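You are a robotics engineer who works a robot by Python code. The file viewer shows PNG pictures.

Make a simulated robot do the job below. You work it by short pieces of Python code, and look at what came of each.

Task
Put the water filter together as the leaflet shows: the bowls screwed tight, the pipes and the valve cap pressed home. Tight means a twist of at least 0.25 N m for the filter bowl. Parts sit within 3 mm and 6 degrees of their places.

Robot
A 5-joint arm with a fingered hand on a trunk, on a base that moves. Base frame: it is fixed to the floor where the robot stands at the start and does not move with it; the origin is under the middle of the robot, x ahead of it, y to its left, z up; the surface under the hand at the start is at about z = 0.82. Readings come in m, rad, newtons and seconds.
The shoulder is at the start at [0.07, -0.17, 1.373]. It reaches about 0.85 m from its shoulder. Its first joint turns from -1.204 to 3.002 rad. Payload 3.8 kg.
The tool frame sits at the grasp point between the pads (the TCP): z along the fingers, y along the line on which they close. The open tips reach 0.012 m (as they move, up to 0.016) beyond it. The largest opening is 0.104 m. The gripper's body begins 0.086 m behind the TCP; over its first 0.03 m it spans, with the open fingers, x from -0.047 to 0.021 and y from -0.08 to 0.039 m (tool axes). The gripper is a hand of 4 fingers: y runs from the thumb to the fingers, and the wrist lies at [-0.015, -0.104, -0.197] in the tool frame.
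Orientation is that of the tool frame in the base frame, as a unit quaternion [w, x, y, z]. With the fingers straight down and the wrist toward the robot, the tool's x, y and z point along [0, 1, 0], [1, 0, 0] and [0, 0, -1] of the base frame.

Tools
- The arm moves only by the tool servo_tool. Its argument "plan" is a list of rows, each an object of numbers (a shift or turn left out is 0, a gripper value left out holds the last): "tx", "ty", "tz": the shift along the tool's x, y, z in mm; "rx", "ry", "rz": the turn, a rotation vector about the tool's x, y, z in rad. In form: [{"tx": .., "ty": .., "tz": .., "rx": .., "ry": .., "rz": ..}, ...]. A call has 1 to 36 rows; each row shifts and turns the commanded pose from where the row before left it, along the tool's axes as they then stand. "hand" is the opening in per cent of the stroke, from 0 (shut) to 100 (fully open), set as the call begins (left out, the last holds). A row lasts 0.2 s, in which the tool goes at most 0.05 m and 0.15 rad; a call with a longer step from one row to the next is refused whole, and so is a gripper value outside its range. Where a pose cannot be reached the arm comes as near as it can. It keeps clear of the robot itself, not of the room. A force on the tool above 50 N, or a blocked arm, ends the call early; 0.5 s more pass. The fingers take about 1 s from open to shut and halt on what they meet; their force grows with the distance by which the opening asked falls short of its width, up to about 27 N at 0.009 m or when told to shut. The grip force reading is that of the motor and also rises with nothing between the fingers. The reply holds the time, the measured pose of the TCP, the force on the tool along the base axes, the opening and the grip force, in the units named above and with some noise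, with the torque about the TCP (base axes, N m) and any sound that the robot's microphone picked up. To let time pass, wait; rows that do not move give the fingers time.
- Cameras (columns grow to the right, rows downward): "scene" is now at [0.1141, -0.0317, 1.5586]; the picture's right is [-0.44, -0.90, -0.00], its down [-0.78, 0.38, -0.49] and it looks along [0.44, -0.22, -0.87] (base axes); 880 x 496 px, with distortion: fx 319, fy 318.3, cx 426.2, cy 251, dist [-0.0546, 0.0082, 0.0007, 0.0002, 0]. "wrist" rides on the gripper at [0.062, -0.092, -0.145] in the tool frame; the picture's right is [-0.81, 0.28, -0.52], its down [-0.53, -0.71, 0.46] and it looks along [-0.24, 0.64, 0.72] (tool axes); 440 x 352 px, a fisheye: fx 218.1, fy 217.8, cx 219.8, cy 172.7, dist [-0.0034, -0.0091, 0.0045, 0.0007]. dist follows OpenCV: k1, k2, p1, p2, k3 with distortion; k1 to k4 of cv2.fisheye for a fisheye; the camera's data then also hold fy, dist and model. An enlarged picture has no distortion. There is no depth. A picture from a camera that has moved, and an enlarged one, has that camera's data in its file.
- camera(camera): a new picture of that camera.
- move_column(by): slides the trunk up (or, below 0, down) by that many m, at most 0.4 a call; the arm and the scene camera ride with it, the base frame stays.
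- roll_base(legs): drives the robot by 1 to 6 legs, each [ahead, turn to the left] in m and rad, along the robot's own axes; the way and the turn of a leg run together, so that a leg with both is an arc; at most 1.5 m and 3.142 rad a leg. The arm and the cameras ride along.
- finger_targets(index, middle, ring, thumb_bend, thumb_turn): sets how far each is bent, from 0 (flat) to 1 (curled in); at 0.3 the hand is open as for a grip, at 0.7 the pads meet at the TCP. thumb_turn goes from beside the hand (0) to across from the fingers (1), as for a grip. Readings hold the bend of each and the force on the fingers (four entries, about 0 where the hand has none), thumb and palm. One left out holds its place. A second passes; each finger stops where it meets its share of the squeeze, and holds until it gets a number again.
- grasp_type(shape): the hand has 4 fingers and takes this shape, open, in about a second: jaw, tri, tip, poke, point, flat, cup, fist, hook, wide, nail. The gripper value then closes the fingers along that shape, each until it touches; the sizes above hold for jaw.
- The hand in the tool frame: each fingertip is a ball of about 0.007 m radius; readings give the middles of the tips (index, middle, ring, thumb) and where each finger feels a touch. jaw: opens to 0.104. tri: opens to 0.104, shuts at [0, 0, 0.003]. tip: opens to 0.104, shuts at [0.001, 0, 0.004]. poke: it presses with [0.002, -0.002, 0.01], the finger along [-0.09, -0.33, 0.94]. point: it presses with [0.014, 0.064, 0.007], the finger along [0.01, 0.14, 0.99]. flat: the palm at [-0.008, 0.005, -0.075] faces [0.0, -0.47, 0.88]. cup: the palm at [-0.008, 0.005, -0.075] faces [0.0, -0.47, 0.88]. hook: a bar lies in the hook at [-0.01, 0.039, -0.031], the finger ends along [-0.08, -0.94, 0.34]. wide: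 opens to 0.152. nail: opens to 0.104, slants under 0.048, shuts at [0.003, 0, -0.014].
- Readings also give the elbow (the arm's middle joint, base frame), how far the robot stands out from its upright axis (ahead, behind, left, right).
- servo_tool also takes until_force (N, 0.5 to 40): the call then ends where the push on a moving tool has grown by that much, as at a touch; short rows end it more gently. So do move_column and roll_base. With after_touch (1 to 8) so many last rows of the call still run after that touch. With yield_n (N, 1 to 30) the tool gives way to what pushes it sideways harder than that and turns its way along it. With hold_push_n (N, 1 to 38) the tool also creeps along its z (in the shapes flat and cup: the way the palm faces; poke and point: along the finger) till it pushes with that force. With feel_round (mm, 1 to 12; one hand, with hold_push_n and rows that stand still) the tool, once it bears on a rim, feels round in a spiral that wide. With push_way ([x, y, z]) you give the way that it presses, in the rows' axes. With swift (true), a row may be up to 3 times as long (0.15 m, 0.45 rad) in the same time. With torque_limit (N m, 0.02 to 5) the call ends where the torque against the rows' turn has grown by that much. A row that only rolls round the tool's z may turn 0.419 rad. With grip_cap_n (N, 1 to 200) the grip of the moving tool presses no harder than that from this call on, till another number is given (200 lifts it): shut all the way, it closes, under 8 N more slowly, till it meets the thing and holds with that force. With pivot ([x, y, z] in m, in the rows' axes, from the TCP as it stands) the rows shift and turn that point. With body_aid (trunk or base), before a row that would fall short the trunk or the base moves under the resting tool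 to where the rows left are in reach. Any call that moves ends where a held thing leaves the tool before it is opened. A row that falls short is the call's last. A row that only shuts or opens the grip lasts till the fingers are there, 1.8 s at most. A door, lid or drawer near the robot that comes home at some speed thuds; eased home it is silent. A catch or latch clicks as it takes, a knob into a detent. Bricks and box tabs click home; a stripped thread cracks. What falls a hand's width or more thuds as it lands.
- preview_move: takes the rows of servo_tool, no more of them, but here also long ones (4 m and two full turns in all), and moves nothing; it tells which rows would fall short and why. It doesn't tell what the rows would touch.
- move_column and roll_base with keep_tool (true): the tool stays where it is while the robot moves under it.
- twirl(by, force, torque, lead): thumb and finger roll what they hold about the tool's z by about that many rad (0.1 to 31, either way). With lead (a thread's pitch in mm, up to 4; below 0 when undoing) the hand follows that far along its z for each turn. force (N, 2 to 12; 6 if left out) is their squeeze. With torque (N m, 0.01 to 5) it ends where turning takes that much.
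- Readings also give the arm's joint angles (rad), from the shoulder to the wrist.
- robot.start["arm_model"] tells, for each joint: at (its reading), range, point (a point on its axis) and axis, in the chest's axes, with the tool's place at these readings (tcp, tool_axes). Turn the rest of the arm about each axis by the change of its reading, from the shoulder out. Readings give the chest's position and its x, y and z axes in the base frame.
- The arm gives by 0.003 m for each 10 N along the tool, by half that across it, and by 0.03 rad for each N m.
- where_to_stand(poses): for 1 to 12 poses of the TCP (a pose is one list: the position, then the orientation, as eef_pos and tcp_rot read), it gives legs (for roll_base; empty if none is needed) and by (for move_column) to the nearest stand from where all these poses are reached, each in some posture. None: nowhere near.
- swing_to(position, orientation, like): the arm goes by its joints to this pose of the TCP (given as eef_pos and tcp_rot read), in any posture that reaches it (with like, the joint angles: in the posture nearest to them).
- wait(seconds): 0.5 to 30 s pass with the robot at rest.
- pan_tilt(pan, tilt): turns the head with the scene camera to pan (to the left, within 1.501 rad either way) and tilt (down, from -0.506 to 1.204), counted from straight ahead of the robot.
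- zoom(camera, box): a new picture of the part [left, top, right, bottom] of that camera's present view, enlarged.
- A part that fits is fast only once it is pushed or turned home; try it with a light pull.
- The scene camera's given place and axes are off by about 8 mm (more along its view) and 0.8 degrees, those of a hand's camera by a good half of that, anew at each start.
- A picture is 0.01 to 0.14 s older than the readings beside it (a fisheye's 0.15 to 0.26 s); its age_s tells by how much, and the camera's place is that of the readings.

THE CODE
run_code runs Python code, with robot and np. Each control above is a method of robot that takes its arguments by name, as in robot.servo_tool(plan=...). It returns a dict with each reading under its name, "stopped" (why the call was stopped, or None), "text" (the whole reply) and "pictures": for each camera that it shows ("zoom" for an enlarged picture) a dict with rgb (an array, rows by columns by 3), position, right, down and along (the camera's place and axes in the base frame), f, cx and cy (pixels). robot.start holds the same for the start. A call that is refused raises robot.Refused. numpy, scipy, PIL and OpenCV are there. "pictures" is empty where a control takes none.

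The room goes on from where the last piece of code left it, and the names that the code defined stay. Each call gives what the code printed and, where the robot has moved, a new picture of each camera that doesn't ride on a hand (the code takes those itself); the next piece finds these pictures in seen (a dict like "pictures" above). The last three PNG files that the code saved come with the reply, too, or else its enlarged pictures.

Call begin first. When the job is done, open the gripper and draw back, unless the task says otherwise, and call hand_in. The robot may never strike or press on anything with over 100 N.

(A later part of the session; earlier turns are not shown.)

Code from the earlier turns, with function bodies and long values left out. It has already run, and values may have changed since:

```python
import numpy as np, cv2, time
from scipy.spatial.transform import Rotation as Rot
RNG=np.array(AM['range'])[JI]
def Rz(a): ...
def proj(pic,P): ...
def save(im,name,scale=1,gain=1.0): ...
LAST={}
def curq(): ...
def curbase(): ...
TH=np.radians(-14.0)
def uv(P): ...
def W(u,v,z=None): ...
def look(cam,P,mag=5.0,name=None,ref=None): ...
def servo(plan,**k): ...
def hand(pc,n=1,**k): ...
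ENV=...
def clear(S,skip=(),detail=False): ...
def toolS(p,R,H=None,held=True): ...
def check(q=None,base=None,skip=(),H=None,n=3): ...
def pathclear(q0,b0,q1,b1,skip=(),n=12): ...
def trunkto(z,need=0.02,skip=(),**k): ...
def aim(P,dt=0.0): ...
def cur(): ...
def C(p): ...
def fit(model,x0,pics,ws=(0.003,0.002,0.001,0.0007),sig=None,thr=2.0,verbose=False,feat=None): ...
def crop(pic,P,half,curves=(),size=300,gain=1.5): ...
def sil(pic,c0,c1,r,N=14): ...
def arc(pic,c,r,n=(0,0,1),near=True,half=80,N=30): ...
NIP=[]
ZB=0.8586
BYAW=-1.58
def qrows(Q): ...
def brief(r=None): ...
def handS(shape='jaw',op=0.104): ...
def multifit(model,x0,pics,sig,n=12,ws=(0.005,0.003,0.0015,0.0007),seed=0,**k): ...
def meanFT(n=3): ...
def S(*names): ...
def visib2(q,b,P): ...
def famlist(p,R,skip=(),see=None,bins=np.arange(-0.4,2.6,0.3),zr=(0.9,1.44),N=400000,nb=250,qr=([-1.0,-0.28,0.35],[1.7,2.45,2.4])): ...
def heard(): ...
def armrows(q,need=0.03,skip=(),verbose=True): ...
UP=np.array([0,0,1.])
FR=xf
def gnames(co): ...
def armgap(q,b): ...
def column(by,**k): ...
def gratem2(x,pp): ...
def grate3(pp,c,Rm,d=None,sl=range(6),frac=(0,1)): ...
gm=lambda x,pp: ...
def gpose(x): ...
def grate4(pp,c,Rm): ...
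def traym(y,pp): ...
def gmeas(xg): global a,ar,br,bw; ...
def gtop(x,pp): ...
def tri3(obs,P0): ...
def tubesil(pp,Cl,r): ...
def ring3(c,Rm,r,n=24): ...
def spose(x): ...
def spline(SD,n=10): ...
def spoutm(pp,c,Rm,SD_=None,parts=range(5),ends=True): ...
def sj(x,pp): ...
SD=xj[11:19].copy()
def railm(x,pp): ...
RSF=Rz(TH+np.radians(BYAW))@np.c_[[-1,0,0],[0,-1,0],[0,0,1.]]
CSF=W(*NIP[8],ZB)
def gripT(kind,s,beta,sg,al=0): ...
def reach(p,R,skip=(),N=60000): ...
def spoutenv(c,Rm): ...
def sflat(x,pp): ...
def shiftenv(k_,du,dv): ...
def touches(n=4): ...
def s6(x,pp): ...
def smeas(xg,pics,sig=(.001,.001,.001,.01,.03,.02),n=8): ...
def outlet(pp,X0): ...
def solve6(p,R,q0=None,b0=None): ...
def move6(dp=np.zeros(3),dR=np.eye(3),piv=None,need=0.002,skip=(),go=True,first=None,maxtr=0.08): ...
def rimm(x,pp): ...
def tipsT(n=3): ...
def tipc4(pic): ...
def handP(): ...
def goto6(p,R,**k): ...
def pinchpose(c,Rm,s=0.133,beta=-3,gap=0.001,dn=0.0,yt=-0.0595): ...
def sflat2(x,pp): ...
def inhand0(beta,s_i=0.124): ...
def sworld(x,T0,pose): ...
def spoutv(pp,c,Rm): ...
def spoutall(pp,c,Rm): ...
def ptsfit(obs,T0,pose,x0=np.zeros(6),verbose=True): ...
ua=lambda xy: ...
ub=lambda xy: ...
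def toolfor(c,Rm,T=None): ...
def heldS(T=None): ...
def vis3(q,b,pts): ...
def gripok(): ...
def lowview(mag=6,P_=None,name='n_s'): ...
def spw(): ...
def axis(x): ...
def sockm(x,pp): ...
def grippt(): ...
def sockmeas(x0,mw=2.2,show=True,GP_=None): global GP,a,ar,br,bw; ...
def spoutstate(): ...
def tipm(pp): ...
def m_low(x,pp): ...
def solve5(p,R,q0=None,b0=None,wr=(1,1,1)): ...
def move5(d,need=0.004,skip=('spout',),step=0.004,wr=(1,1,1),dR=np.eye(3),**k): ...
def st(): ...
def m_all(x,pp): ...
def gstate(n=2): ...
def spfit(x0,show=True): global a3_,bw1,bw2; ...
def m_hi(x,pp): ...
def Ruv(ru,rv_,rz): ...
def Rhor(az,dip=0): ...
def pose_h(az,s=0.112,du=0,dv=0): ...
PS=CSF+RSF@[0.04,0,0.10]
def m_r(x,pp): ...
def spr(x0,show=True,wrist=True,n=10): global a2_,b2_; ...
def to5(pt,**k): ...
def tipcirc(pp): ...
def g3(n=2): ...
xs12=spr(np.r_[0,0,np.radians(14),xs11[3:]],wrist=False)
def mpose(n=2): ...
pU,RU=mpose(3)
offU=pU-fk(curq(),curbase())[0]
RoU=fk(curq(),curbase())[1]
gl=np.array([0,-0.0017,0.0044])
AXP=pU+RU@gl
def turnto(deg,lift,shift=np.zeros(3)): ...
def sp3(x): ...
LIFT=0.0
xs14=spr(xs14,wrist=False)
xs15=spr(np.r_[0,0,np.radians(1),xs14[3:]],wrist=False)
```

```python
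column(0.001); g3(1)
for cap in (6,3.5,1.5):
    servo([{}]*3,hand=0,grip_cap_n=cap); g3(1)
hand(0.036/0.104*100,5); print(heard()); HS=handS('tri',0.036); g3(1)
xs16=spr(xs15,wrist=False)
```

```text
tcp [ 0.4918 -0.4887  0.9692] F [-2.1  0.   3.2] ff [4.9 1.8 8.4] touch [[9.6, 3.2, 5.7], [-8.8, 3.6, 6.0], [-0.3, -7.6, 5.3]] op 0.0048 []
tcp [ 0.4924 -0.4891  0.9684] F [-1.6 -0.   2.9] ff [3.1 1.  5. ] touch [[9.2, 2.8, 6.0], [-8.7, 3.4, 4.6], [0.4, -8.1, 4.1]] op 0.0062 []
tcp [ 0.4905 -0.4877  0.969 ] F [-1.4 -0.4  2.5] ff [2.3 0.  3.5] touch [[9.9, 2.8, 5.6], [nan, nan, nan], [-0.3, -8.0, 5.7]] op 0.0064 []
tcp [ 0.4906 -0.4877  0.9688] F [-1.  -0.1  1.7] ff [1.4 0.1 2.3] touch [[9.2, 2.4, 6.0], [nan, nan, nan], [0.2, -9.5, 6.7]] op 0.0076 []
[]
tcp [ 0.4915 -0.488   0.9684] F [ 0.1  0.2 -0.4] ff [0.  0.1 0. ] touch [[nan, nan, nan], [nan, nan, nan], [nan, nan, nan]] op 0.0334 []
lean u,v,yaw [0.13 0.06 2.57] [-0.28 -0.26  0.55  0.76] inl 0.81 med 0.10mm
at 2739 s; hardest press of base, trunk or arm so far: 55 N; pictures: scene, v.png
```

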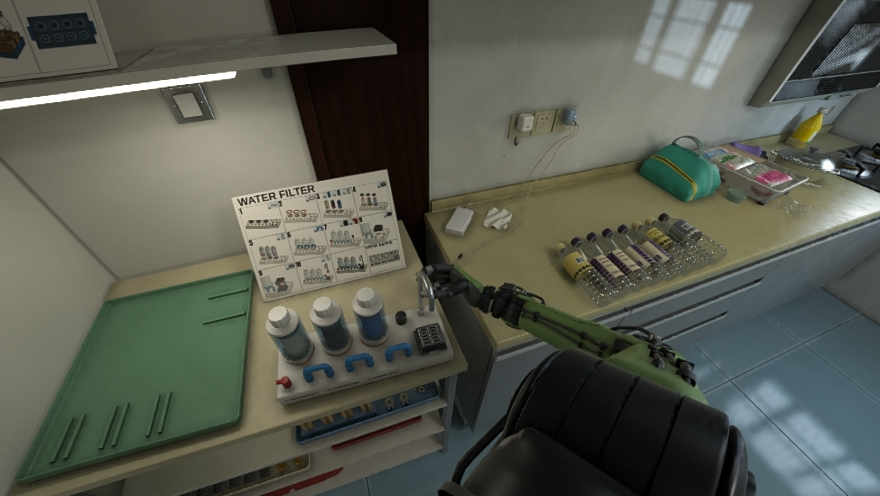

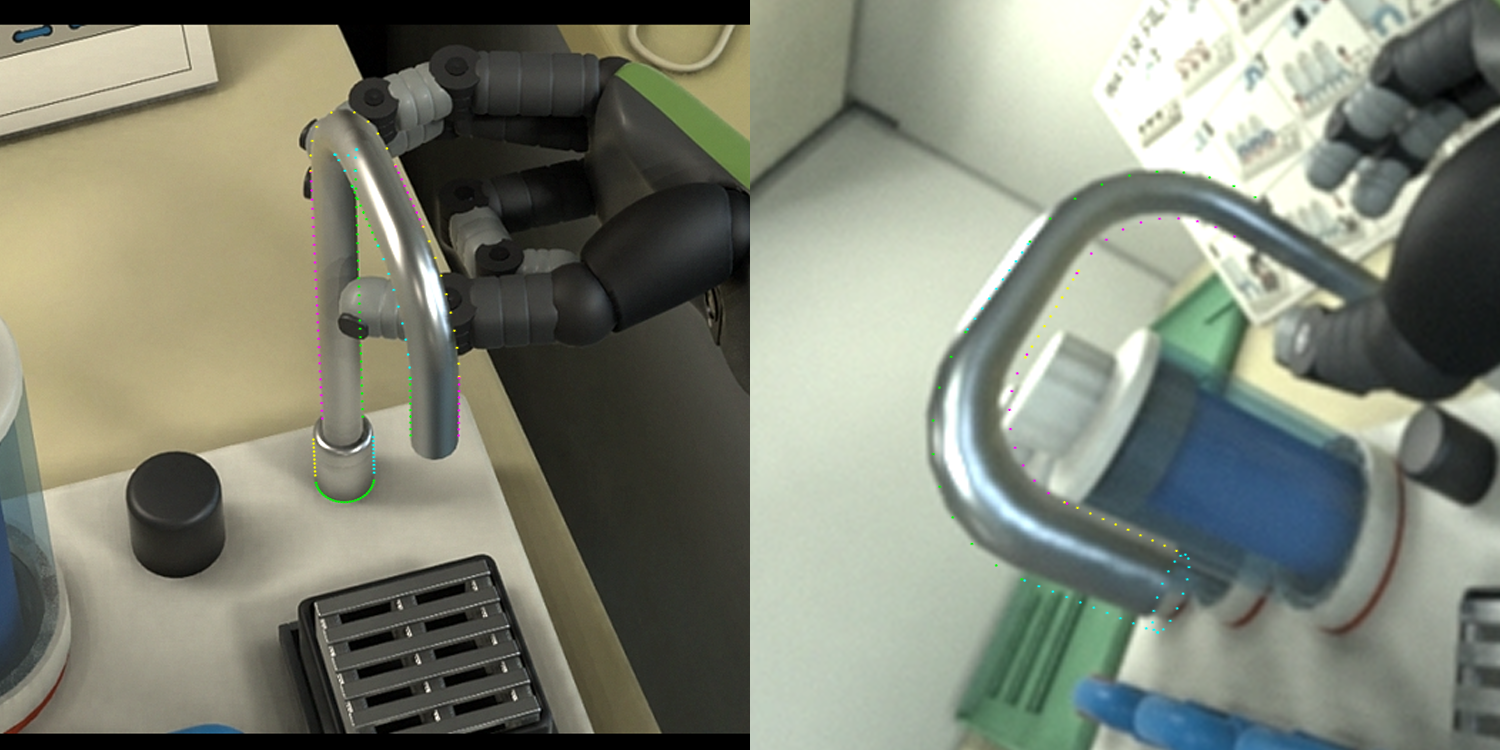

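```python
ENV['spout']=spoutenv(*sp3(xs16))
move5(uv(-cur()[1][:,2]*0.075),step=0.006,until_force=2); st(); print(check(n=2))
xs17=spr(xs16,wrist=False,show=False)
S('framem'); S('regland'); print(BYAW,ENV['fbase'],FR,NIP)
a4_=C(look('scene',W(0.44,-0.42,0.9),3.5,'n_s'))
save(crop(a4_,W(0.44,-0.42,0.9),0.17,(),1100,1.8),'v.png')
```

```text
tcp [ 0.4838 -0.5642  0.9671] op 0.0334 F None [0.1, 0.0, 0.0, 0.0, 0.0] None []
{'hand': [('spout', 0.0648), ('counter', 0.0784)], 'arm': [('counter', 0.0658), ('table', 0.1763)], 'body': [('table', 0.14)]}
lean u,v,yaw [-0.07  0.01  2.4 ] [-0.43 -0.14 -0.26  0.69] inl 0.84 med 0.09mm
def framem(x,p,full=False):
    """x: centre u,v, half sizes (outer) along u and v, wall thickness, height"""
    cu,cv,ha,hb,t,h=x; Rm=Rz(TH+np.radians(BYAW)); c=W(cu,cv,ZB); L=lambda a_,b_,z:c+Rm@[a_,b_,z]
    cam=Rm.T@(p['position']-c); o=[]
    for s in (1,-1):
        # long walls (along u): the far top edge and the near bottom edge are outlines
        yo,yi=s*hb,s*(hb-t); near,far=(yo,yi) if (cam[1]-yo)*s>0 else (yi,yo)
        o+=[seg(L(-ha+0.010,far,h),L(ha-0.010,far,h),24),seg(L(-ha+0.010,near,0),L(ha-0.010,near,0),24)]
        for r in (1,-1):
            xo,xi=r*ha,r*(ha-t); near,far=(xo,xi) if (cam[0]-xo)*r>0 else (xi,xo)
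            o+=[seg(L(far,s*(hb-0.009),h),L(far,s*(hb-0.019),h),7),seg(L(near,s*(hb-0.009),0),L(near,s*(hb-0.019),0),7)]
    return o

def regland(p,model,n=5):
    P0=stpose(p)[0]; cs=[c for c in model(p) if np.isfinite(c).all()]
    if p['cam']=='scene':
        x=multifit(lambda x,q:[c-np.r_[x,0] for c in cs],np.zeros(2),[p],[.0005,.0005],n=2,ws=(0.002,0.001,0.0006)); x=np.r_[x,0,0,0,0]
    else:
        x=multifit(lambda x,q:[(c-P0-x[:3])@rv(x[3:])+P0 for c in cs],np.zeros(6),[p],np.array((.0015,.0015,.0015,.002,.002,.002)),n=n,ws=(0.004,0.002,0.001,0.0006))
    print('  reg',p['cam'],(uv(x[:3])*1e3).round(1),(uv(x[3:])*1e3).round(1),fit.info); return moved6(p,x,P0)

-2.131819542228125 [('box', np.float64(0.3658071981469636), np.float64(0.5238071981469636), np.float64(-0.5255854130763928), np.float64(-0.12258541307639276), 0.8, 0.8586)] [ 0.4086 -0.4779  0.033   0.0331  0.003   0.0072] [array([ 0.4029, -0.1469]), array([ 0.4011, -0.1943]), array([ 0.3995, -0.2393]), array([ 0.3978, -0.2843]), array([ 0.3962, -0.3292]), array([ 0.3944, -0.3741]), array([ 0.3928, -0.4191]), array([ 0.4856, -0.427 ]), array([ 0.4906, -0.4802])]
at 2742 s; hardest press of base, trunk or arm so far: 55 N; pictures: scene, v.png
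```

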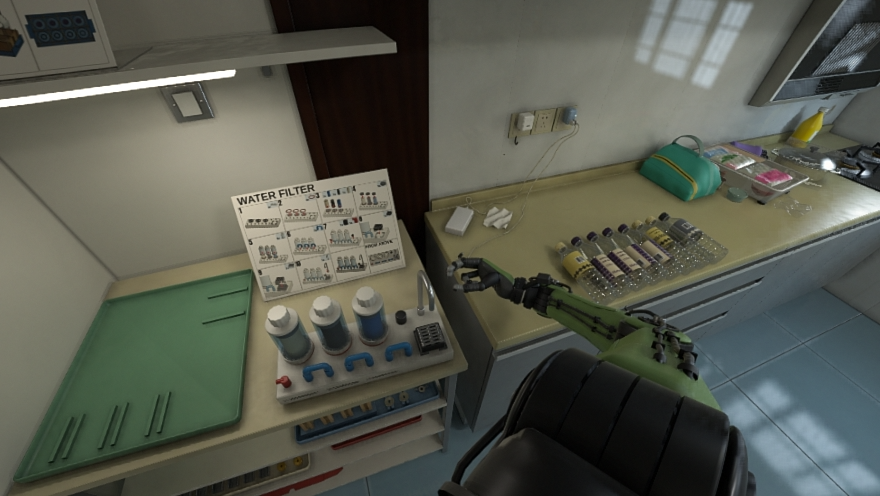

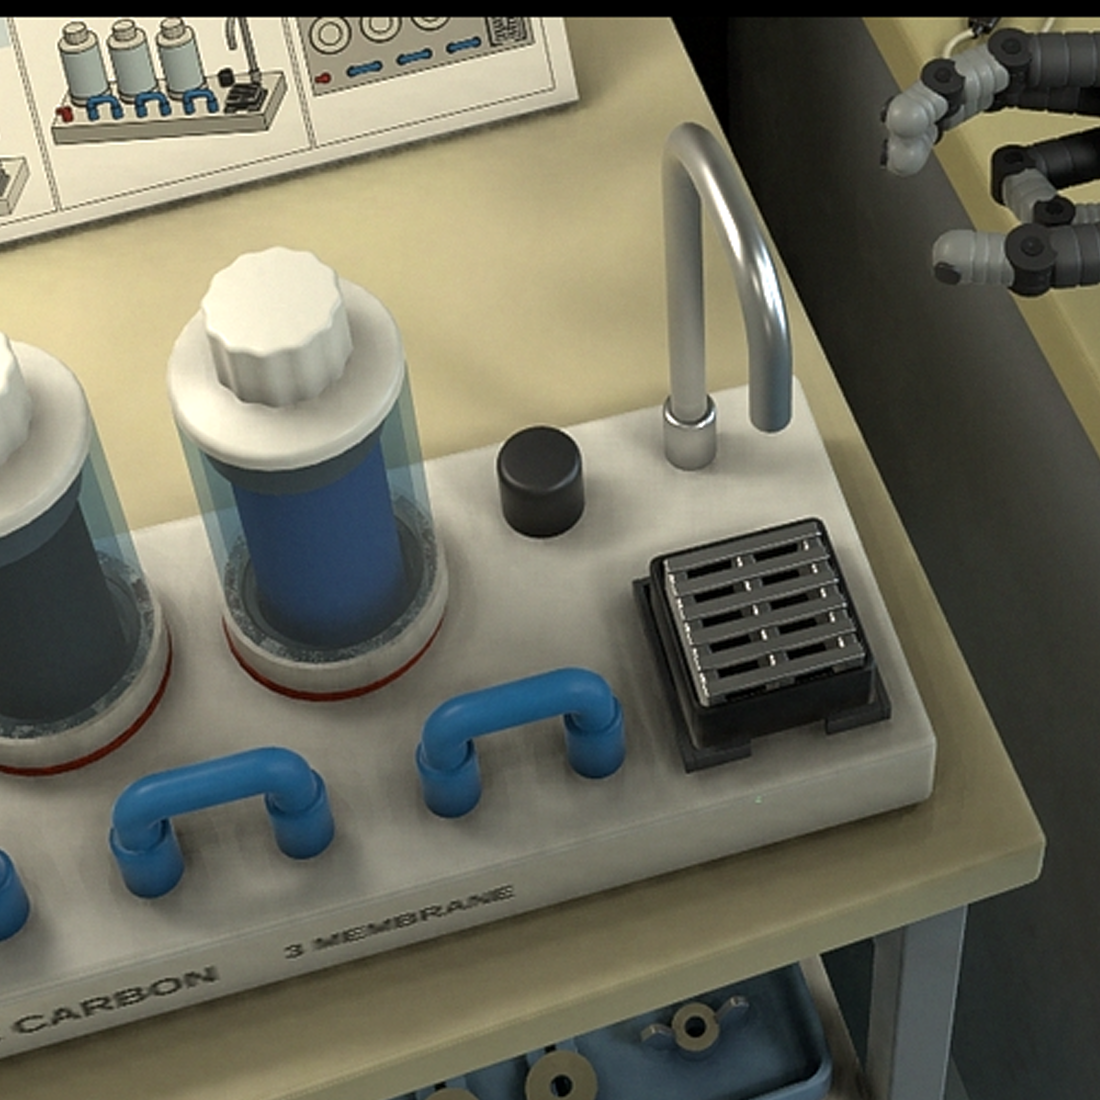

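```python
aim(W(0.44,-0.33,0.88)); A1=C(look('scene',W(0.40,-0.43,0.87),6,'n_s')); A2=C(look('scene',W(0.40,-0.22,0.87),6,'n_s2')); A3=C(look('scene',PS,6,'n_s3'))
def m_slv(x,pp):
    o=[]; c0=np.array([0.3978,-0.2843]); Rm=Rz(x[2])[:2,:2]
    for k in range(1,7):
        c_=c0+x[:2]+Rm@(NIP[k]-c0); P_=W(*c_,ZB); u_=proj(pp,P_)[0]
        if 30<u_[0]<850 and 30<u_[1]<470: o+=sil(pp,P_+UP*0.002,P_+UP*0.015,x[3],10)+[arc(pp,P_,x[3],near=True,half=80,N=24)]
    return o
xb=multifit(m_slv,np.array([0,0,0,0.0089]),[A1,A2],[.001,.001,.004,.0003],n=6,ws=(0.002,0.001,0.0006)); print('sleeves shift',(xb[:2]*1e3).round(2),'dyaw %.2f'%np.degrees(xb[2]),'r',xb[3].round(4),fit.info)
for sd in range(2):
    x=multifit(m_r,xs17,[A3],[.01,.01,.03,.001,.001,.0005,.0005],n=8,ws=(0.003,0.0015,0.0007),seed=sd); print('spout',np.degrees(x[:3]).round(2),(x[3:5]*1e3).round(2),fit.info)
c,Rm=sp3(x); print('outlet',uv(c+Rm@[SD[4],0,SD[6]]))
save(np.hstack([crop(A1,W(0.395,-0.40,0.87),0.06,m_slv(xb,A1),750,1.8),crop(A3,PS,0.10,spoutm(A3,CSF,RSF),750,1.8)]),'v.png')
```

```text
sleeves shift [-0.48 -0.22] dyaw -0.03 r 0.0088 inl 0.93 med 0.16mm
spout [-0.02 -0.06  2.36] [-0.29 -0.17] inl 0.86 med 0.08mm
spout [-0.02 -0.06  2.36] [-0.29 -0.17] inl 0.86 med 0.08mm
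outlet [ 0.4082 -0.4808  0.9834]
at 2743 s; hardest press of base, trunk or arm so far: 55 N; pictures: scene, v.png
```

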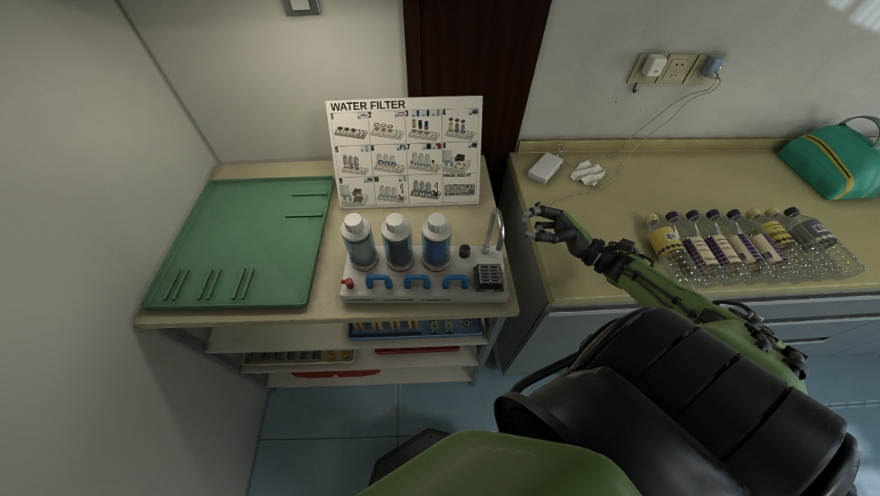

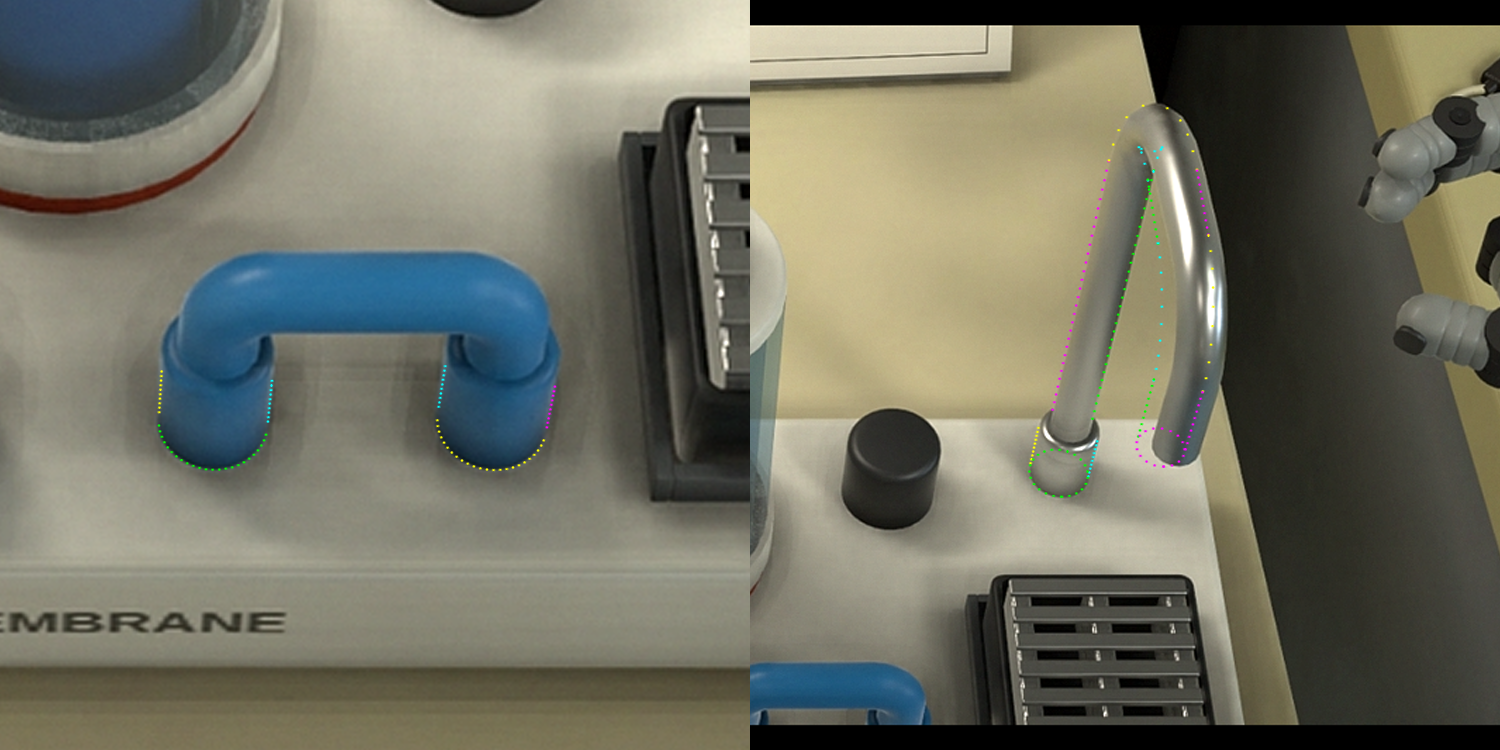

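```python
xs17=x; HS=handS('tri',0.005); hand(5,4,grip_cap_n=6)
c,Rm=sp3(xs17); stub0=c+Rm@[SD[4],0,0.140]
to5(stub0-W(-0.17,0.985,0)*0.05,skip=(),step=0.008,until_force=3); brief()
zt=cur()[1][:,2]; to5(stub0-zt*0.018,step=0.005,until_force=1.5); F0,_=meanFT(3); print('F0',uv(F0).round(2)); p,R=cur(); print('stub in tool',(R.T@(stub0-p)*1e3).round(1))
aim(PS); x=spr(xs17,wrist=False,n=5)
```

```text
stop: None | uvz [ 0.4151 -0.5293  0.9994] zT [-0.199  0.979  0.056] yaw 11.4 F [-0.1, -0.7, -0.1] T [-0.02, -0.01, 0.03] op 0.0032 g 0.1 ff [0.0, 0.1, 0.1, 0.0, 0.0] q [-0.43  0.98  1.2   1.16  2.44] u -0.103 v -0.347 hd 28.0 z 1.327
F0 [0.25 0.01 0.31]
stub in tool [-1.4 -1.4 18.8]
lean u,v,yaw [ 0.12 -0.05  2.47] [-0.33 -0.2  -0.26  0.69] inl 0.88 med 0.09mm
at 2753 s; hardest press of base, trunk or arm so far: 55 N; pictures: scene, v.png
```

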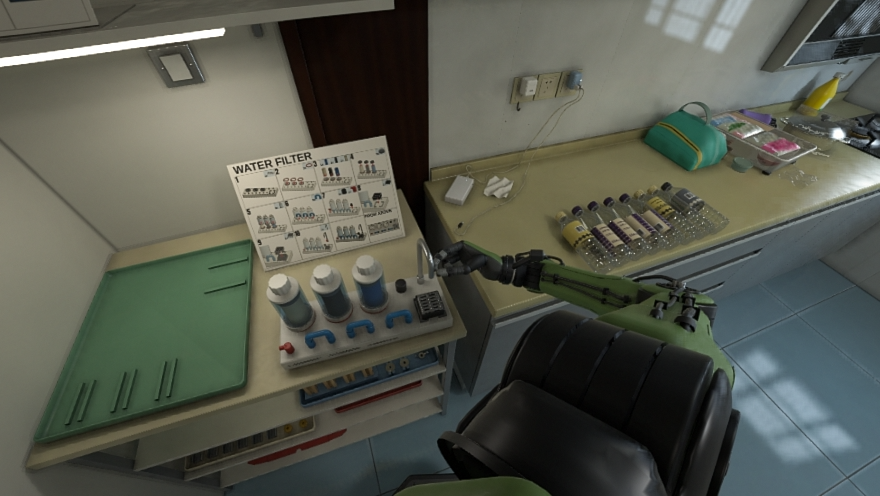

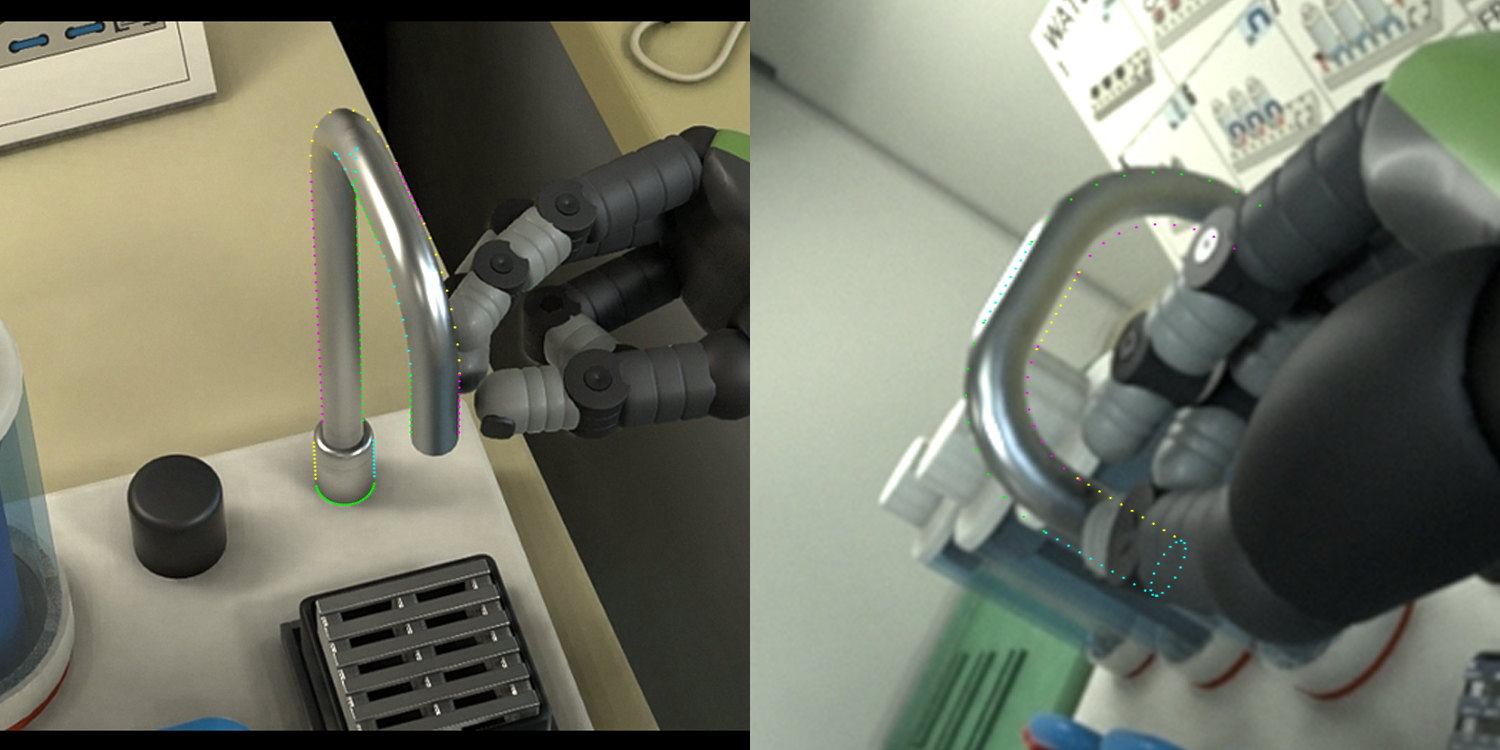

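```python
def pushstep(mm,ty=0.0):
    servo([dict(tz=mm,ty=ty),{},{}]); h=heard(); F,_=meanFT(1); ff=np.array(LAST['finger forces'][:5]); p,R=cur()
    print('stub in tool',(R.T@(stub0-p)*1e3).round(1),'F',uv(F-F0).round(1),ff[[0,1,4]],h+heard()); return ff[[0,1,4]].sum(),F-F0
pushstep(2.0,-0.7)
for i in range(9):
    f_,F=pushstep(0.8)
    if f_>0.9: break
x=spr(xs17,wrist=False,n=5)
```

```text
stub in tool [-0.5  0.3 15.4] F [-0.1 -0.1 -0.1] [0. 0. 0.] []
stub in tool [-0.9  0.3 15.1] F [-0.3 -0.4 -0.2] [0.1 0.  0. ] []
stub in tool [ 1.2 -0.2 15.7] F [ 0.2  0.2 -0.3] [0.1 0.  0. ] []
stub in tool [-0.2 -0.8 13.4] F [-0.5  0.2 -0.5] [0. 0. 0.] []
stub in tool [-0.2 -0.6 13.1] F [ 0.1 -0.  -0.7] [0.1 0.  0.1] []
stub in tool [-0.  -0.5 12.3] F [ 0.4  0.1 -0.2] [0.1 0.3 0. ] []
stub in tool [-0.1  0.6 10.5] F [-0.4 -0.4 -0.1] [0.  0.1 0.1] ['heard: pop']
stub in tool [-0.1  0.6 10.6] F [-0.6 -0.1 -0.3] [0.1 0.1 0.1] []
stub in tool [-0.   0.1 10. ] F [-0.3  0.1 -0.6] [0.  0.1 0. ] []
stub in tool [-0.4 -0.6  9.1] F [-0.3 -0.2 -0.3] [0.1 0.1 0.1] []
lean u,v,yaw [ 1.79 -0.6  -0.24] [ 0.08 -0.57 -1.08  0.61] inl 0.66 med 0.12mm
at 2766 s; hardest press of base, trunk or arm so far: 55 N; pictures: scene, v.png
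```

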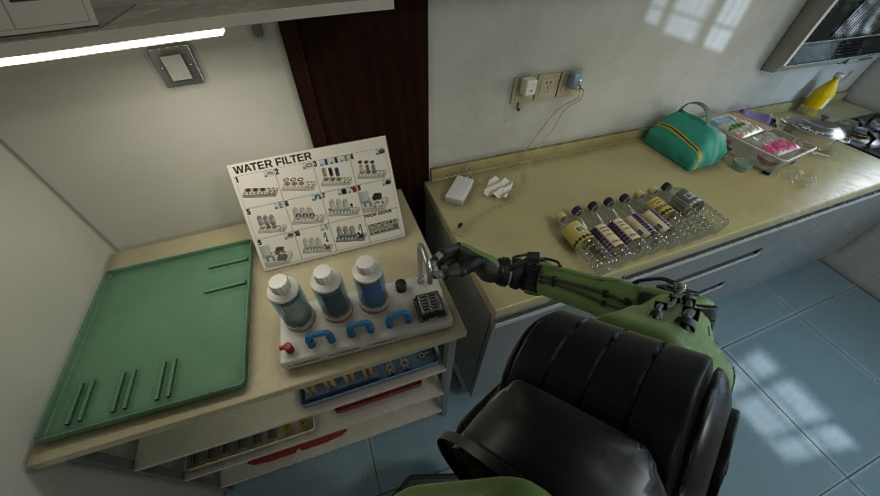

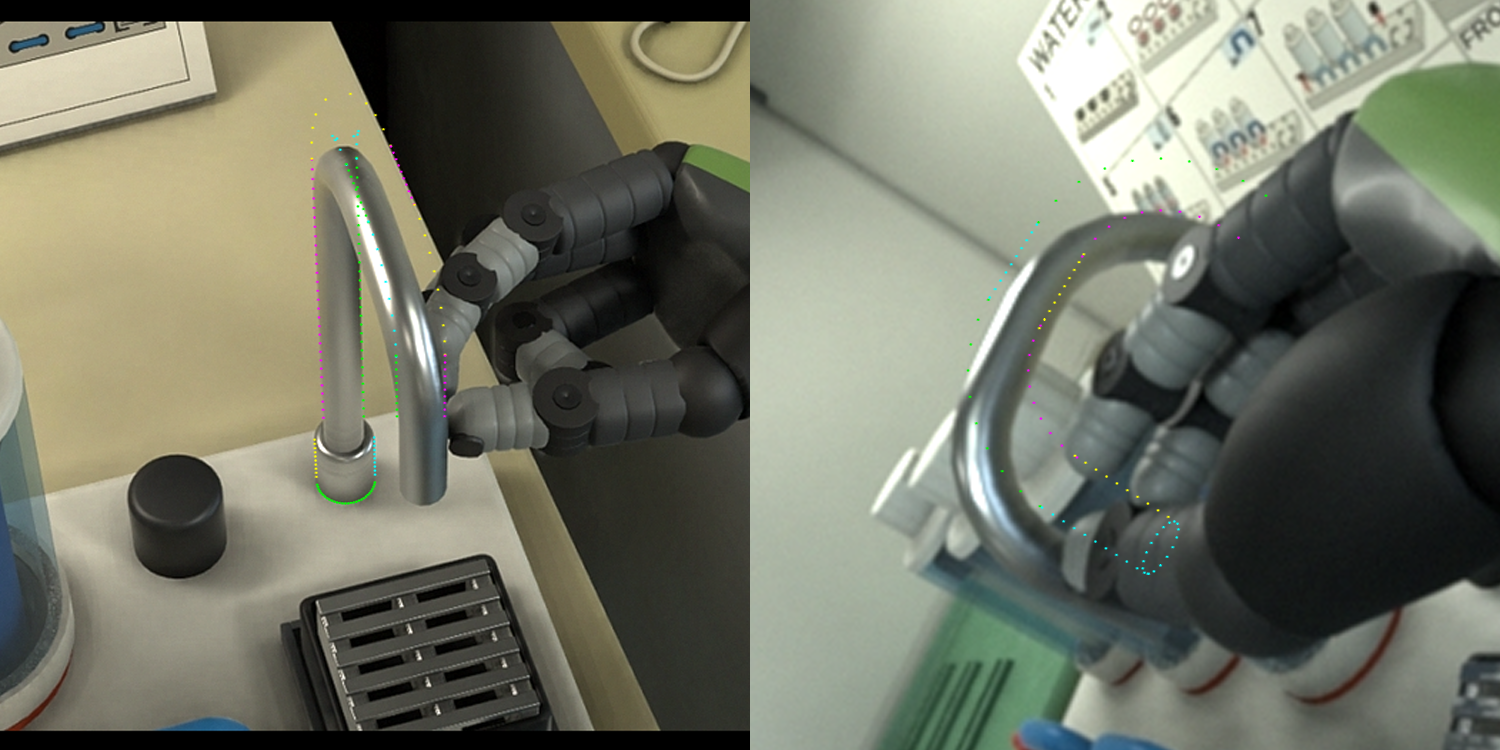

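```python
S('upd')
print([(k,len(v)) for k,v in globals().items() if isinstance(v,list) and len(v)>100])
move5(uv(-cur()[1][:,2]*0.04),step=0.005); st()
xs18=spr(np.r_[np.radians([-5.3,0,0]),xs17[3:5],0,0],wrist=False)
```

```text
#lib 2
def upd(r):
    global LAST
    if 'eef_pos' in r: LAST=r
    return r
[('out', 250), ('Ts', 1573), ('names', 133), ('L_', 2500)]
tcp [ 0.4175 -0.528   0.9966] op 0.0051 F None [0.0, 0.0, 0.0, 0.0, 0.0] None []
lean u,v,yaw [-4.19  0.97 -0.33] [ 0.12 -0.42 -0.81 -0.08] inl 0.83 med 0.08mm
at 2768 s; hardest press of base, trunk or arm so far: 55 N; pictures: scene, v.png
```

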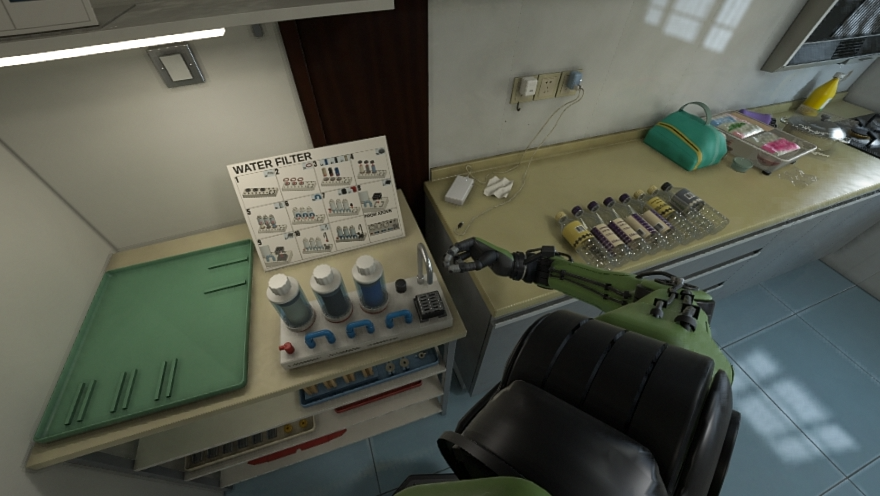

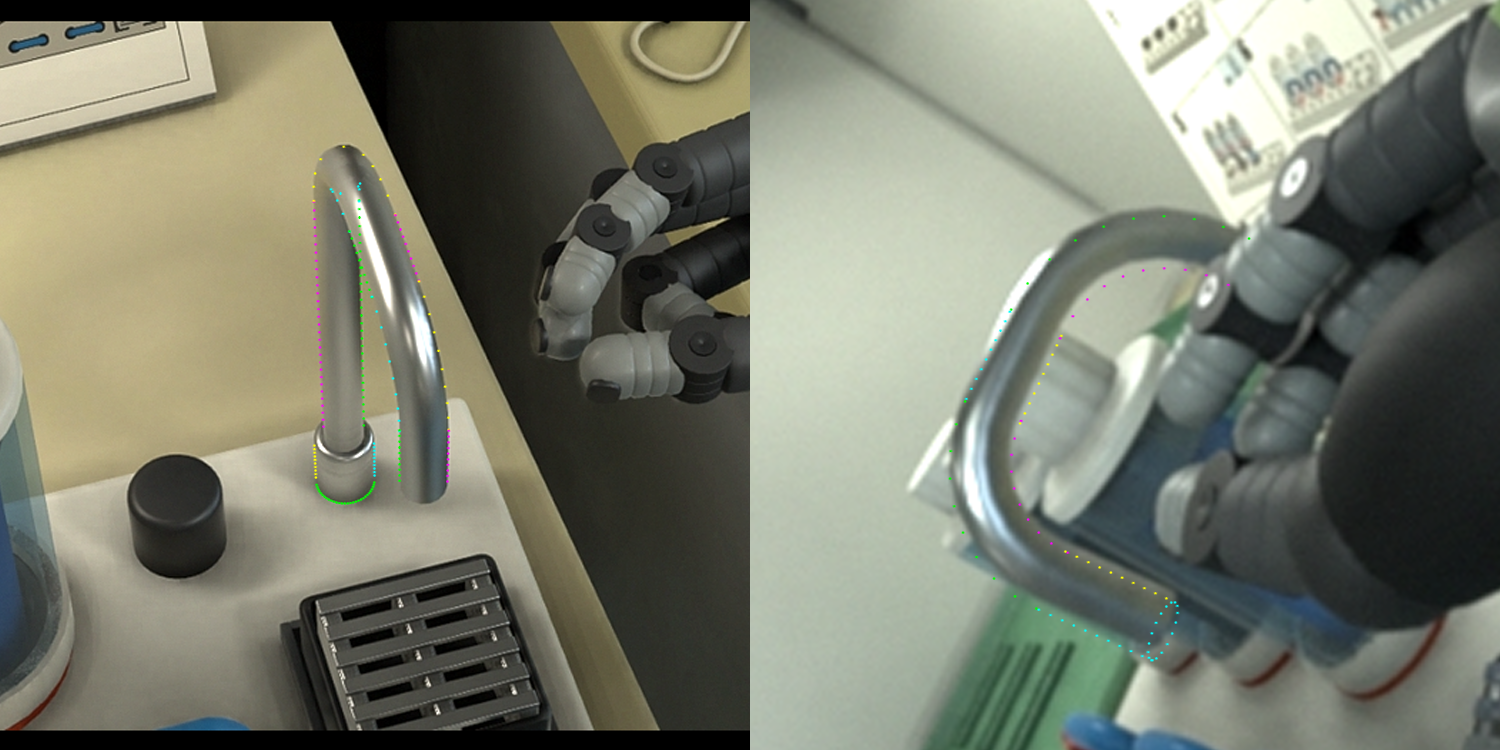

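```python
SOUNDS=[]
def upd(r):
    global LAST
    if 'eef_pos' in r: LAST=r
    for l in r.get('text','').split('\n'):
        if l.startswith('heard'): SOUNDS.append((r.get('time_s'),l)); print('*** SOUND',r.get('time_s'),l)
    return r
ENV['spout']=spoutenv(*sp3(xs18)); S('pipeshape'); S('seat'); print(ENV['pipe1'][:1],len(ENV['pipe1']))
b=curbase()
def Rdir(az,dip,roll):
    return Rhor(az,dip)@Rot.from_rotvec([0,0,np.radians(roll)]).as_matrix()
BAR={k:W(*((NIP[k]+NIP[k+1])/2),ZB+0.040) for k in (1,3,5)}
for k in (5,3,1):
    for dip in (30,40):
        for roll in (0,-30,30):
            best=None
            for az in range(0,100,10):
                R=Rdir(az,dip,roll); pt=BAR[k]+W(-0.014,0,0)-R@[0.009,0.009,0.004]
                q,dt,res=solve6(pt,R); b1=b.copy(); b1[3]+=dt
                if np.abs(res).max()<0.02 and b1[3]<1.46:
                    c=check(q,b1,(),n=3); hs=[x for x in c['hand'] if not x[0].startswith('pipe')][0]
                    sc=min(hs[1],0.025)*2+min(c['arm'][0][1],0.06)-abs(dt)*0.05
                    if best is None or sc>best[0]: best=(sc,az,q.round(2),round(dt,3),c['hand'][:2],c['arm'][0],round(visib2(q,b1,BAR[k]),3))
            print(k,dip,roll,best and best[1:])
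```

```text
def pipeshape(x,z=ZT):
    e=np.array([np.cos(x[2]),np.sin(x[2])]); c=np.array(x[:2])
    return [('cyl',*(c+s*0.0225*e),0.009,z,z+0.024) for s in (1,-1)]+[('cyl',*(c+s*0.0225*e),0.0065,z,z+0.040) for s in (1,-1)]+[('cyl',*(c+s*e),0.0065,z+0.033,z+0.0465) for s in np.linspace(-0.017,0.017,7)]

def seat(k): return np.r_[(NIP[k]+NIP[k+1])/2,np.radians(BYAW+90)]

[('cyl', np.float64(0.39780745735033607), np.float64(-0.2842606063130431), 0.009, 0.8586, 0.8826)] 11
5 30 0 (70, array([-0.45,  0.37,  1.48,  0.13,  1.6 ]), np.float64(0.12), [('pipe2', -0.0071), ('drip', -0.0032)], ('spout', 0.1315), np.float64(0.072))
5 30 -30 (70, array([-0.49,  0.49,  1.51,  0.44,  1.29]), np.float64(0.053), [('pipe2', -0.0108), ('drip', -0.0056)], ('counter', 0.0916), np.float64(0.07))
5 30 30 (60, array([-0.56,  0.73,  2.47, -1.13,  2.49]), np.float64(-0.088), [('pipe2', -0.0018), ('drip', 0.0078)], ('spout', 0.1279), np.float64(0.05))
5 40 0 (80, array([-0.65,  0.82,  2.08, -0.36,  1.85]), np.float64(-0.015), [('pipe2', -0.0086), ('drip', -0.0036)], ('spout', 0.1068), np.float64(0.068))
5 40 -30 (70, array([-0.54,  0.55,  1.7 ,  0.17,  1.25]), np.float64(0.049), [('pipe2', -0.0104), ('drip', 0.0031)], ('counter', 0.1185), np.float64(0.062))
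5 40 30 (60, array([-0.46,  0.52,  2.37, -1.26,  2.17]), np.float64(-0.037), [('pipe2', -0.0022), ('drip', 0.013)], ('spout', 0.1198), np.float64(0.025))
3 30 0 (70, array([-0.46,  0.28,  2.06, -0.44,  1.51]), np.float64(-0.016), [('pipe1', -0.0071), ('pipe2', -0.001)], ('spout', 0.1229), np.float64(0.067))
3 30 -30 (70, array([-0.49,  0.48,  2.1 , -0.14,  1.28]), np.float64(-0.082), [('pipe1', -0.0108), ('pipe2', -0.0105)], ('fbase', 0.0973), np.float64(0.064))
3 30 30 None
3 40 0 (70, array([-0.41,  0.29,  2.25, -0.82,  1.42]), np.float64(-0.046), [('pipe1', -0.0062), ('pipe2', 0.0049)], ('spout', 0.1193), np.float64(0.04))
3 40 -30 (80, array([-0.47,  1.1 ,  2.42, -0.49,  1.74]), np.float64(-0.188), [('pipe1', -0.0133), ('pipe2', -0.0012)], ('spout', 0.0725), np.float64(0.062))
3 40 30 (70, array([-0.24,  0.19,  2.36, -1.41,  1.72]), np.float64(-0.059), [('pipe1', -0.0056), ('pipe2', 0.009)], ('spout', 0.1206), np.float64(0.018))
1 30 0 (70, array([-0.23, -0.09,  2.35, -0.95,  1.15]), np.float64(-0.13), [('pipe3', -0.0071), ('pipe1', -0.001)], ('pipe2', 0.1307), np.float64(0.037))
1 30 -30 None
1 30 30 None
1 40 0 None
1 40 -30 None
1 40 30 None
at 2768 s; hardest press of base, trunk or arm so far: 55 N; pictures: none, as the robot has not moved
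```

```python
FAM={}
def touchpose(k,az,dip,gap=0.0):
    R=Rdir(az,dip,-90)
    if R[2,1]<0: R=Rdir(az,dip,90)
    T=np.array([[0.0093,0.009,0.004],[-0.009,0.009,0.004],[0,-0.010,0.003]])@R.T; eu=Rz(TH+np.radians(BYAW))[:,0]; i=(T@eu).argmax()
    return BAR[k]-eu*(0.0135+gap)-T[i],R,i
for az,dip in ((10,40),(30,40),(30,55)):
    p,R,i=touchpose(5,az,dip); print('az',az,dip,i,clear(toolS(p,R),(),4))
    FAM[az,dip]=famlist(p,R,see=np.array([BAR[5]+W(0,0.02,0),BAR[5]+W(0,0.0225,-0.02)]),zr=(0.9,1.44),nb=80,bins=np.arange(-0.4,2.6,0.4))
```

```text
az 10 40 1 [('pipe2', -0.0016), ('fbase', 0.0181), ('nips', 0.022), ('pipe1', 0.0388)]
0 sc 3.17 [-0.6  -0.04  1.86  0.25 -0.03] u -0.035 v -0.319 hd 11.2 z 1.352 ('table', 0.1598) vis 0.031
1 sc 3.25 [-0.5   0.38  1.85  0.2   0.33] u -0.056 v -0.165 hd 0.2 z 1.326 ('table', 0.1599) vis 0.042
2 sc 1.97 [-0.83  0.56  0.49 -1.1   2.77] u -0.180 v -0.853 hd 164.3 z 1.389 ('table', 0.1599) vis -0.004
3 sc 2.25 [-0.52  1.16  0.71 -1.22  2.22] u -0.229 v -1.034 hd 136.9 z 1.233 ('table', 0.1599) vis -0.010
4 sc 2.67 [-0.07  1.56  1.23 -0.49  1.61] u -0.566 v -0.401 hd 57.5 z 0.964 ('table', 0.1599) vis 0.007
5 sc 3.25 [-0.09  1.81  1.92 -0.51  1.82] u -0.344 v -0.156 hd 19.0 z 0.906 ('table', 0.1599) vis 0.047
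6 sc 2.86 [-0.35  2.02  2.11 -1.14  2.13] u -0.365 v -0.404 hd 40.4 z 0.949 ('table', 0.1599) vis 0.014
az 30 40 1 [('pipe2', -0.0015), ('fbase', 0.0181), ('nips', 0.0249), ('drip', 0.0322)]
0 sc 3.17 [-0.6  -0.04  1.86  0.25 -0.03] u -0.036 v -0.466 hd 31.2 z 1.352 ('table', 0.1365) vis 0.033
1 sc 3.25 [-0.5   0.38  1.85  0.2   0.33] u -0.109 v -0.328 hd 20.2 z 1.326 ('table', 0.1366) vis 0.042
2 sc 1.89 [-0.88  0.66  0.53 -1.04  2.74] u -0.039 v -1.045 hd 177.5 z 1.353 ('table', 0.1366) vis -0.010
3 sc 2.19 [-0.66  1.2   0.77 -1.13  2.32] u -0.078 v -1.165 hd 149.1 z 1.229 ('table', 0.1366) vis -0.012
4 sc 3.25 [-0.05  1.6   1.22  0.57  1.59] u -0.346 v -0.020 hd 17.8 z 0.942 ('table', 0.1366) vis 0.074
5 sc 3.25 [-0.09  1.81  1.92 -0.51  1.82] u -0.382 v -0.418 hd 39.0 z 0.906 ('table', 0.1366) vis 0.044
6 sc 2.83 [-0.13  2.02  2.32 -0.93  2.04] u -0.275 v -0.480 hd 39.4 z 0.903 ('table', 0.1366) vis 0.033
az 30 55 1 [('pipe2', -0.0019), ('fbase', 0.0222), ('nips', 0.0247), ('spout', 0.0316)]
0 sc 2.77 [-0.6  -0.04  1.86 -0.01 -0.04] u -0.020 v -0.454 hd 30.7 z 1.409 ('spout', 0.1319) vis 0.017
1 sc 3.21 [-0.6   0.35  1.85  0.02  0.3 ] u -0.065 v -0.330 hd 23.9 z 1.398 ('spout', 0.1319) vis 0.029
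2 sc 1.73 [-0.89  0.5   0.49 -0.78  2.82] u -0.046 v -0.970 hd 180.9 z 1.437 ('spout', 0.1319) vis -0.013
3 sc 2.07 [-0.74  1.17  1.52 -1.49  2.35] u -0.030 v -1.014 hd 134.6 z 1.318 ('spout', 0.1186) vis -0.016
4 sc 2.95 [-0.39  1.53  0.57  0.29  1.8 ] u -0.588 v -0.484 hd 73.3 z 1.079 ('spout', 0.1319) vis 0.029
5 sc 3.25 [-0.37  1.76  1.67 -0.35  1.85] u -0.427 v -0.419 hd 44.7 z 1.052 ('spout', 0.1319) vis 0.038
6 sc 3.25 [-0.38  2.05  1.26  0.17  2.09] u -0.477 v -0.304 hd 37.4 z 0.912 ('spout', 0.1319) vis 0.060
at 2768 s; hardest press of base, trunk or arm so far: 55 N; pictures: none, as the robot has not moved
```

```python
TP={}; b=curbase(); qg=np.array([-0.5,0.38,1.85,0.2,0.33])
for k in (5,3,1):
    L=[]
    for az in range(10,75,3):
        for dip in (35,45):
            p,R,i=touchpose(k,az,dip,0.008); q,dt,res=solve6(p,R,qg,np.r_[b[:3],1.33]); b1=b.copy(); b1[3]=1.33+dt
            if np.abs(res).max()<0.03 and b1[3]<1.45:
                c=check(q,b1,(),n=3); v=visib2(q,b1,np.array([BAR[k]+W(0,0.02,0),BAR[k]+W(0,0.0225,-0.02)])); jm=min((q-RNG[:,0]).min(),(RNG[:,1]-q).min())
                L.append((min(v,0.04)+min(c['hand'][1][1],0.018)+0.1*min(jm,0.3)-az*0.0002,az,dip,q,b1,i,c,v))
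    L.sort(key=lambda x:-x[0])
    for l in L[:2]: print(k,l[1:3],l[3].round(2),'%.3f'%l[4][3],l[5],l[6]['hand'],l[6]['arm'][0],'%.3f'%l[7])
    if L: TP[k]=L[0]
```

```text
5 (34, 45) [-0.46  0.32  1.45  0.46  0.29] 1.440 1 [('pipe2', 0.0064), ('fbase', 0.0212), ('nips', 0.0293)] ('fbase', 0.1444) 0.044
5 (37, 35) [-0.44  0.33  1.36  0.71  0.3 ] 1.415 1 [('pipe2', 0.0066), ('fbase', 0.0184), ('nips', 0.0295)] ('counter', 0.1181) 0.058
3 (31, 35) [-0.44  0.11  1.69  0.36  0.1 ] 1.356 1 [('pipe1', 0.0065), ('fbase', 0.0175), ('nips', 0.0295)] ('table', 0.1288) 0.042
3 (34, 35) [-0.51  0.2   2.    0.13  0.17] 1.281 1 [('pipe1', 0.0065), ('fbase', 0.0175), ('nips', 0.0295)] ('table', 0.1232) 0.040
1 (25, 35) [-0.29 -0.16  1.49  0.41 -0.16] 1.380 1 [('pipe3', 0.0065), ('fbase', 0.0171), ('nips', 0.0288)] ('table', 0.1361) 0.031
1 (22, 35) [-0.37 -0.26  1.83  0.16 -0.24] 1.299 1 [('pipe3', 0.0065), ('fbase', 0.017), ('nips', 0.0283)] ('table', 0.1404) 0.024
at 2768 s; hardest press of base, trunk or arm so far: 55 N; pictures: none, as the robot has not moved
```

```python
def gotouch(k,az,dip,qg,zt):
    global qT,bT
    p,R,i=touchpose(k,az,dip,0.008); b=curbase(); b[3]=zt; qT,dt,res=solve6(p,R,qg,b); b[3]+=dt; bT=b
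    qpre,res=solve5(p+W(-0.05,0,0.04),R,qT,b)
    print(qT.round(2),qpre.round(2),'%.3f'%b[3]); return p,R,qpre,b
move5([-0.02,-0.04,0.0],skip=(),step=0.01); move5([-0.09,0,0.0],skip=(),step=0.01); brief()
p,R,qpre,b=gotouch(5,37,35,np.array([-0.44,0.33,1.36,0.71,0.3]),1.415)
b1=curbase(); b1[3]=b[3]; print(pathclear(curq(),curbase(),curq(),b1,()),pathclear(curq(),b1,qpre,b1,()))
```

```text
stop: None | uvz [ 0.3068 -0.5684  0.996 ] zT [-0.415  0.902  0.121] yaw 24.2 F [0.4, -0.6, -0.3] T [-0.02, -0.02, 0.02] op 0.0051 g 0.2 ff [0.0, 0.0, 0.1, 0.1, 0.0] q [-0.61  1.    1.15  1.52  2.35] u -0.103 v -0.346 hd 28.0 z 1.325
[-0.44  0.33  1.36  0.71  0.3 ] [-0.62  0.38  1.61  0.66  0.3 ] 1.415
(0.0683, ('arm', 'counter', 0.0)) (0.0508, ('hand', 'spout', 0.55))
at 2772 s; hardest press of base, trunk or arm so far: 55 N; pictures: scene
```

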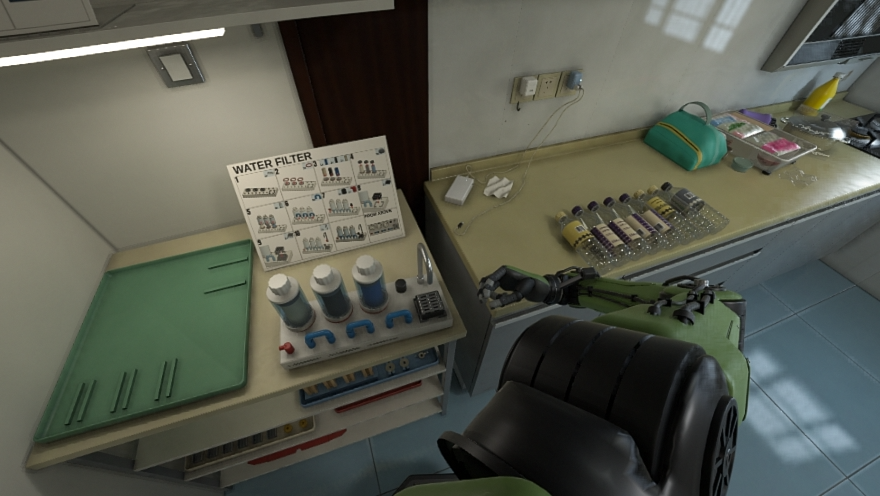

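```python
trunkto(b[3]); armrows(qpre,need=0.03,verbose=False); brief(); print(check(n=2))
pT5=p
to5(pT5,skip=(),step=0.008,until_force=2,dR=R@cur()[1].T); brief()
aim(BAR[5]); A1=C(look('scene',BAR[5],6,'n_s'))
def barm2(x,pp,k=5):
    e=Rz(TH+np.radians(BYAW)); c_=BAR[k]+e[:,0]*x[0]; return tubesil(pp,np.array([c_+e[:,1]*s for s in np.linspace(-0.011,0.011,20)]),0.0063)
save(crop(A1,BAR[5],0.06,barm2([0],A1)+tipcirc(A1),900,1.8),'v.png')
```

```text
stop: None | uvz [ 0.3085 -0.3979  0.9324] zT [ 0.612  0.542 -0.576] yaw 42.1 F [0.2, 0.7, -0.5] T [0.02, 0.01, -0.01] op 0.0051 g 0.0 ff [0.0, 0.0, 0.0, 0.0, 0.0] q [-0.62  0.38  1.61  0.66  0.3 ] u -0.102 v -0.347 hd 28.0 z 1.417
{'hand': [('pipe2', 0.0657), ('spout', 0.0739)], 'arm': [('counter', 0.1672), ('table', 0.1753)], 'body': [('table', 0.1402)]}
stop: None | uvz [ 0.3613 -0.3934  0.893 ] zT [ 0.66  0.49 -0.57] yaw 37.0 F [0.5, -0.3, -0.1] T [0.01, -0.01, -0.01] op 0.0051 g 0.1 ff [0.1, 0.0, 0.1, 0.0, 0.0] q [-0.44  0.32  1.36  0.71  0.29] u -0.102 v -0.347 hd 28.0 z 1.417
at 2788 s; hardest press of base, trunk or arm so far: 55 N; pictures: scene, v.png
```

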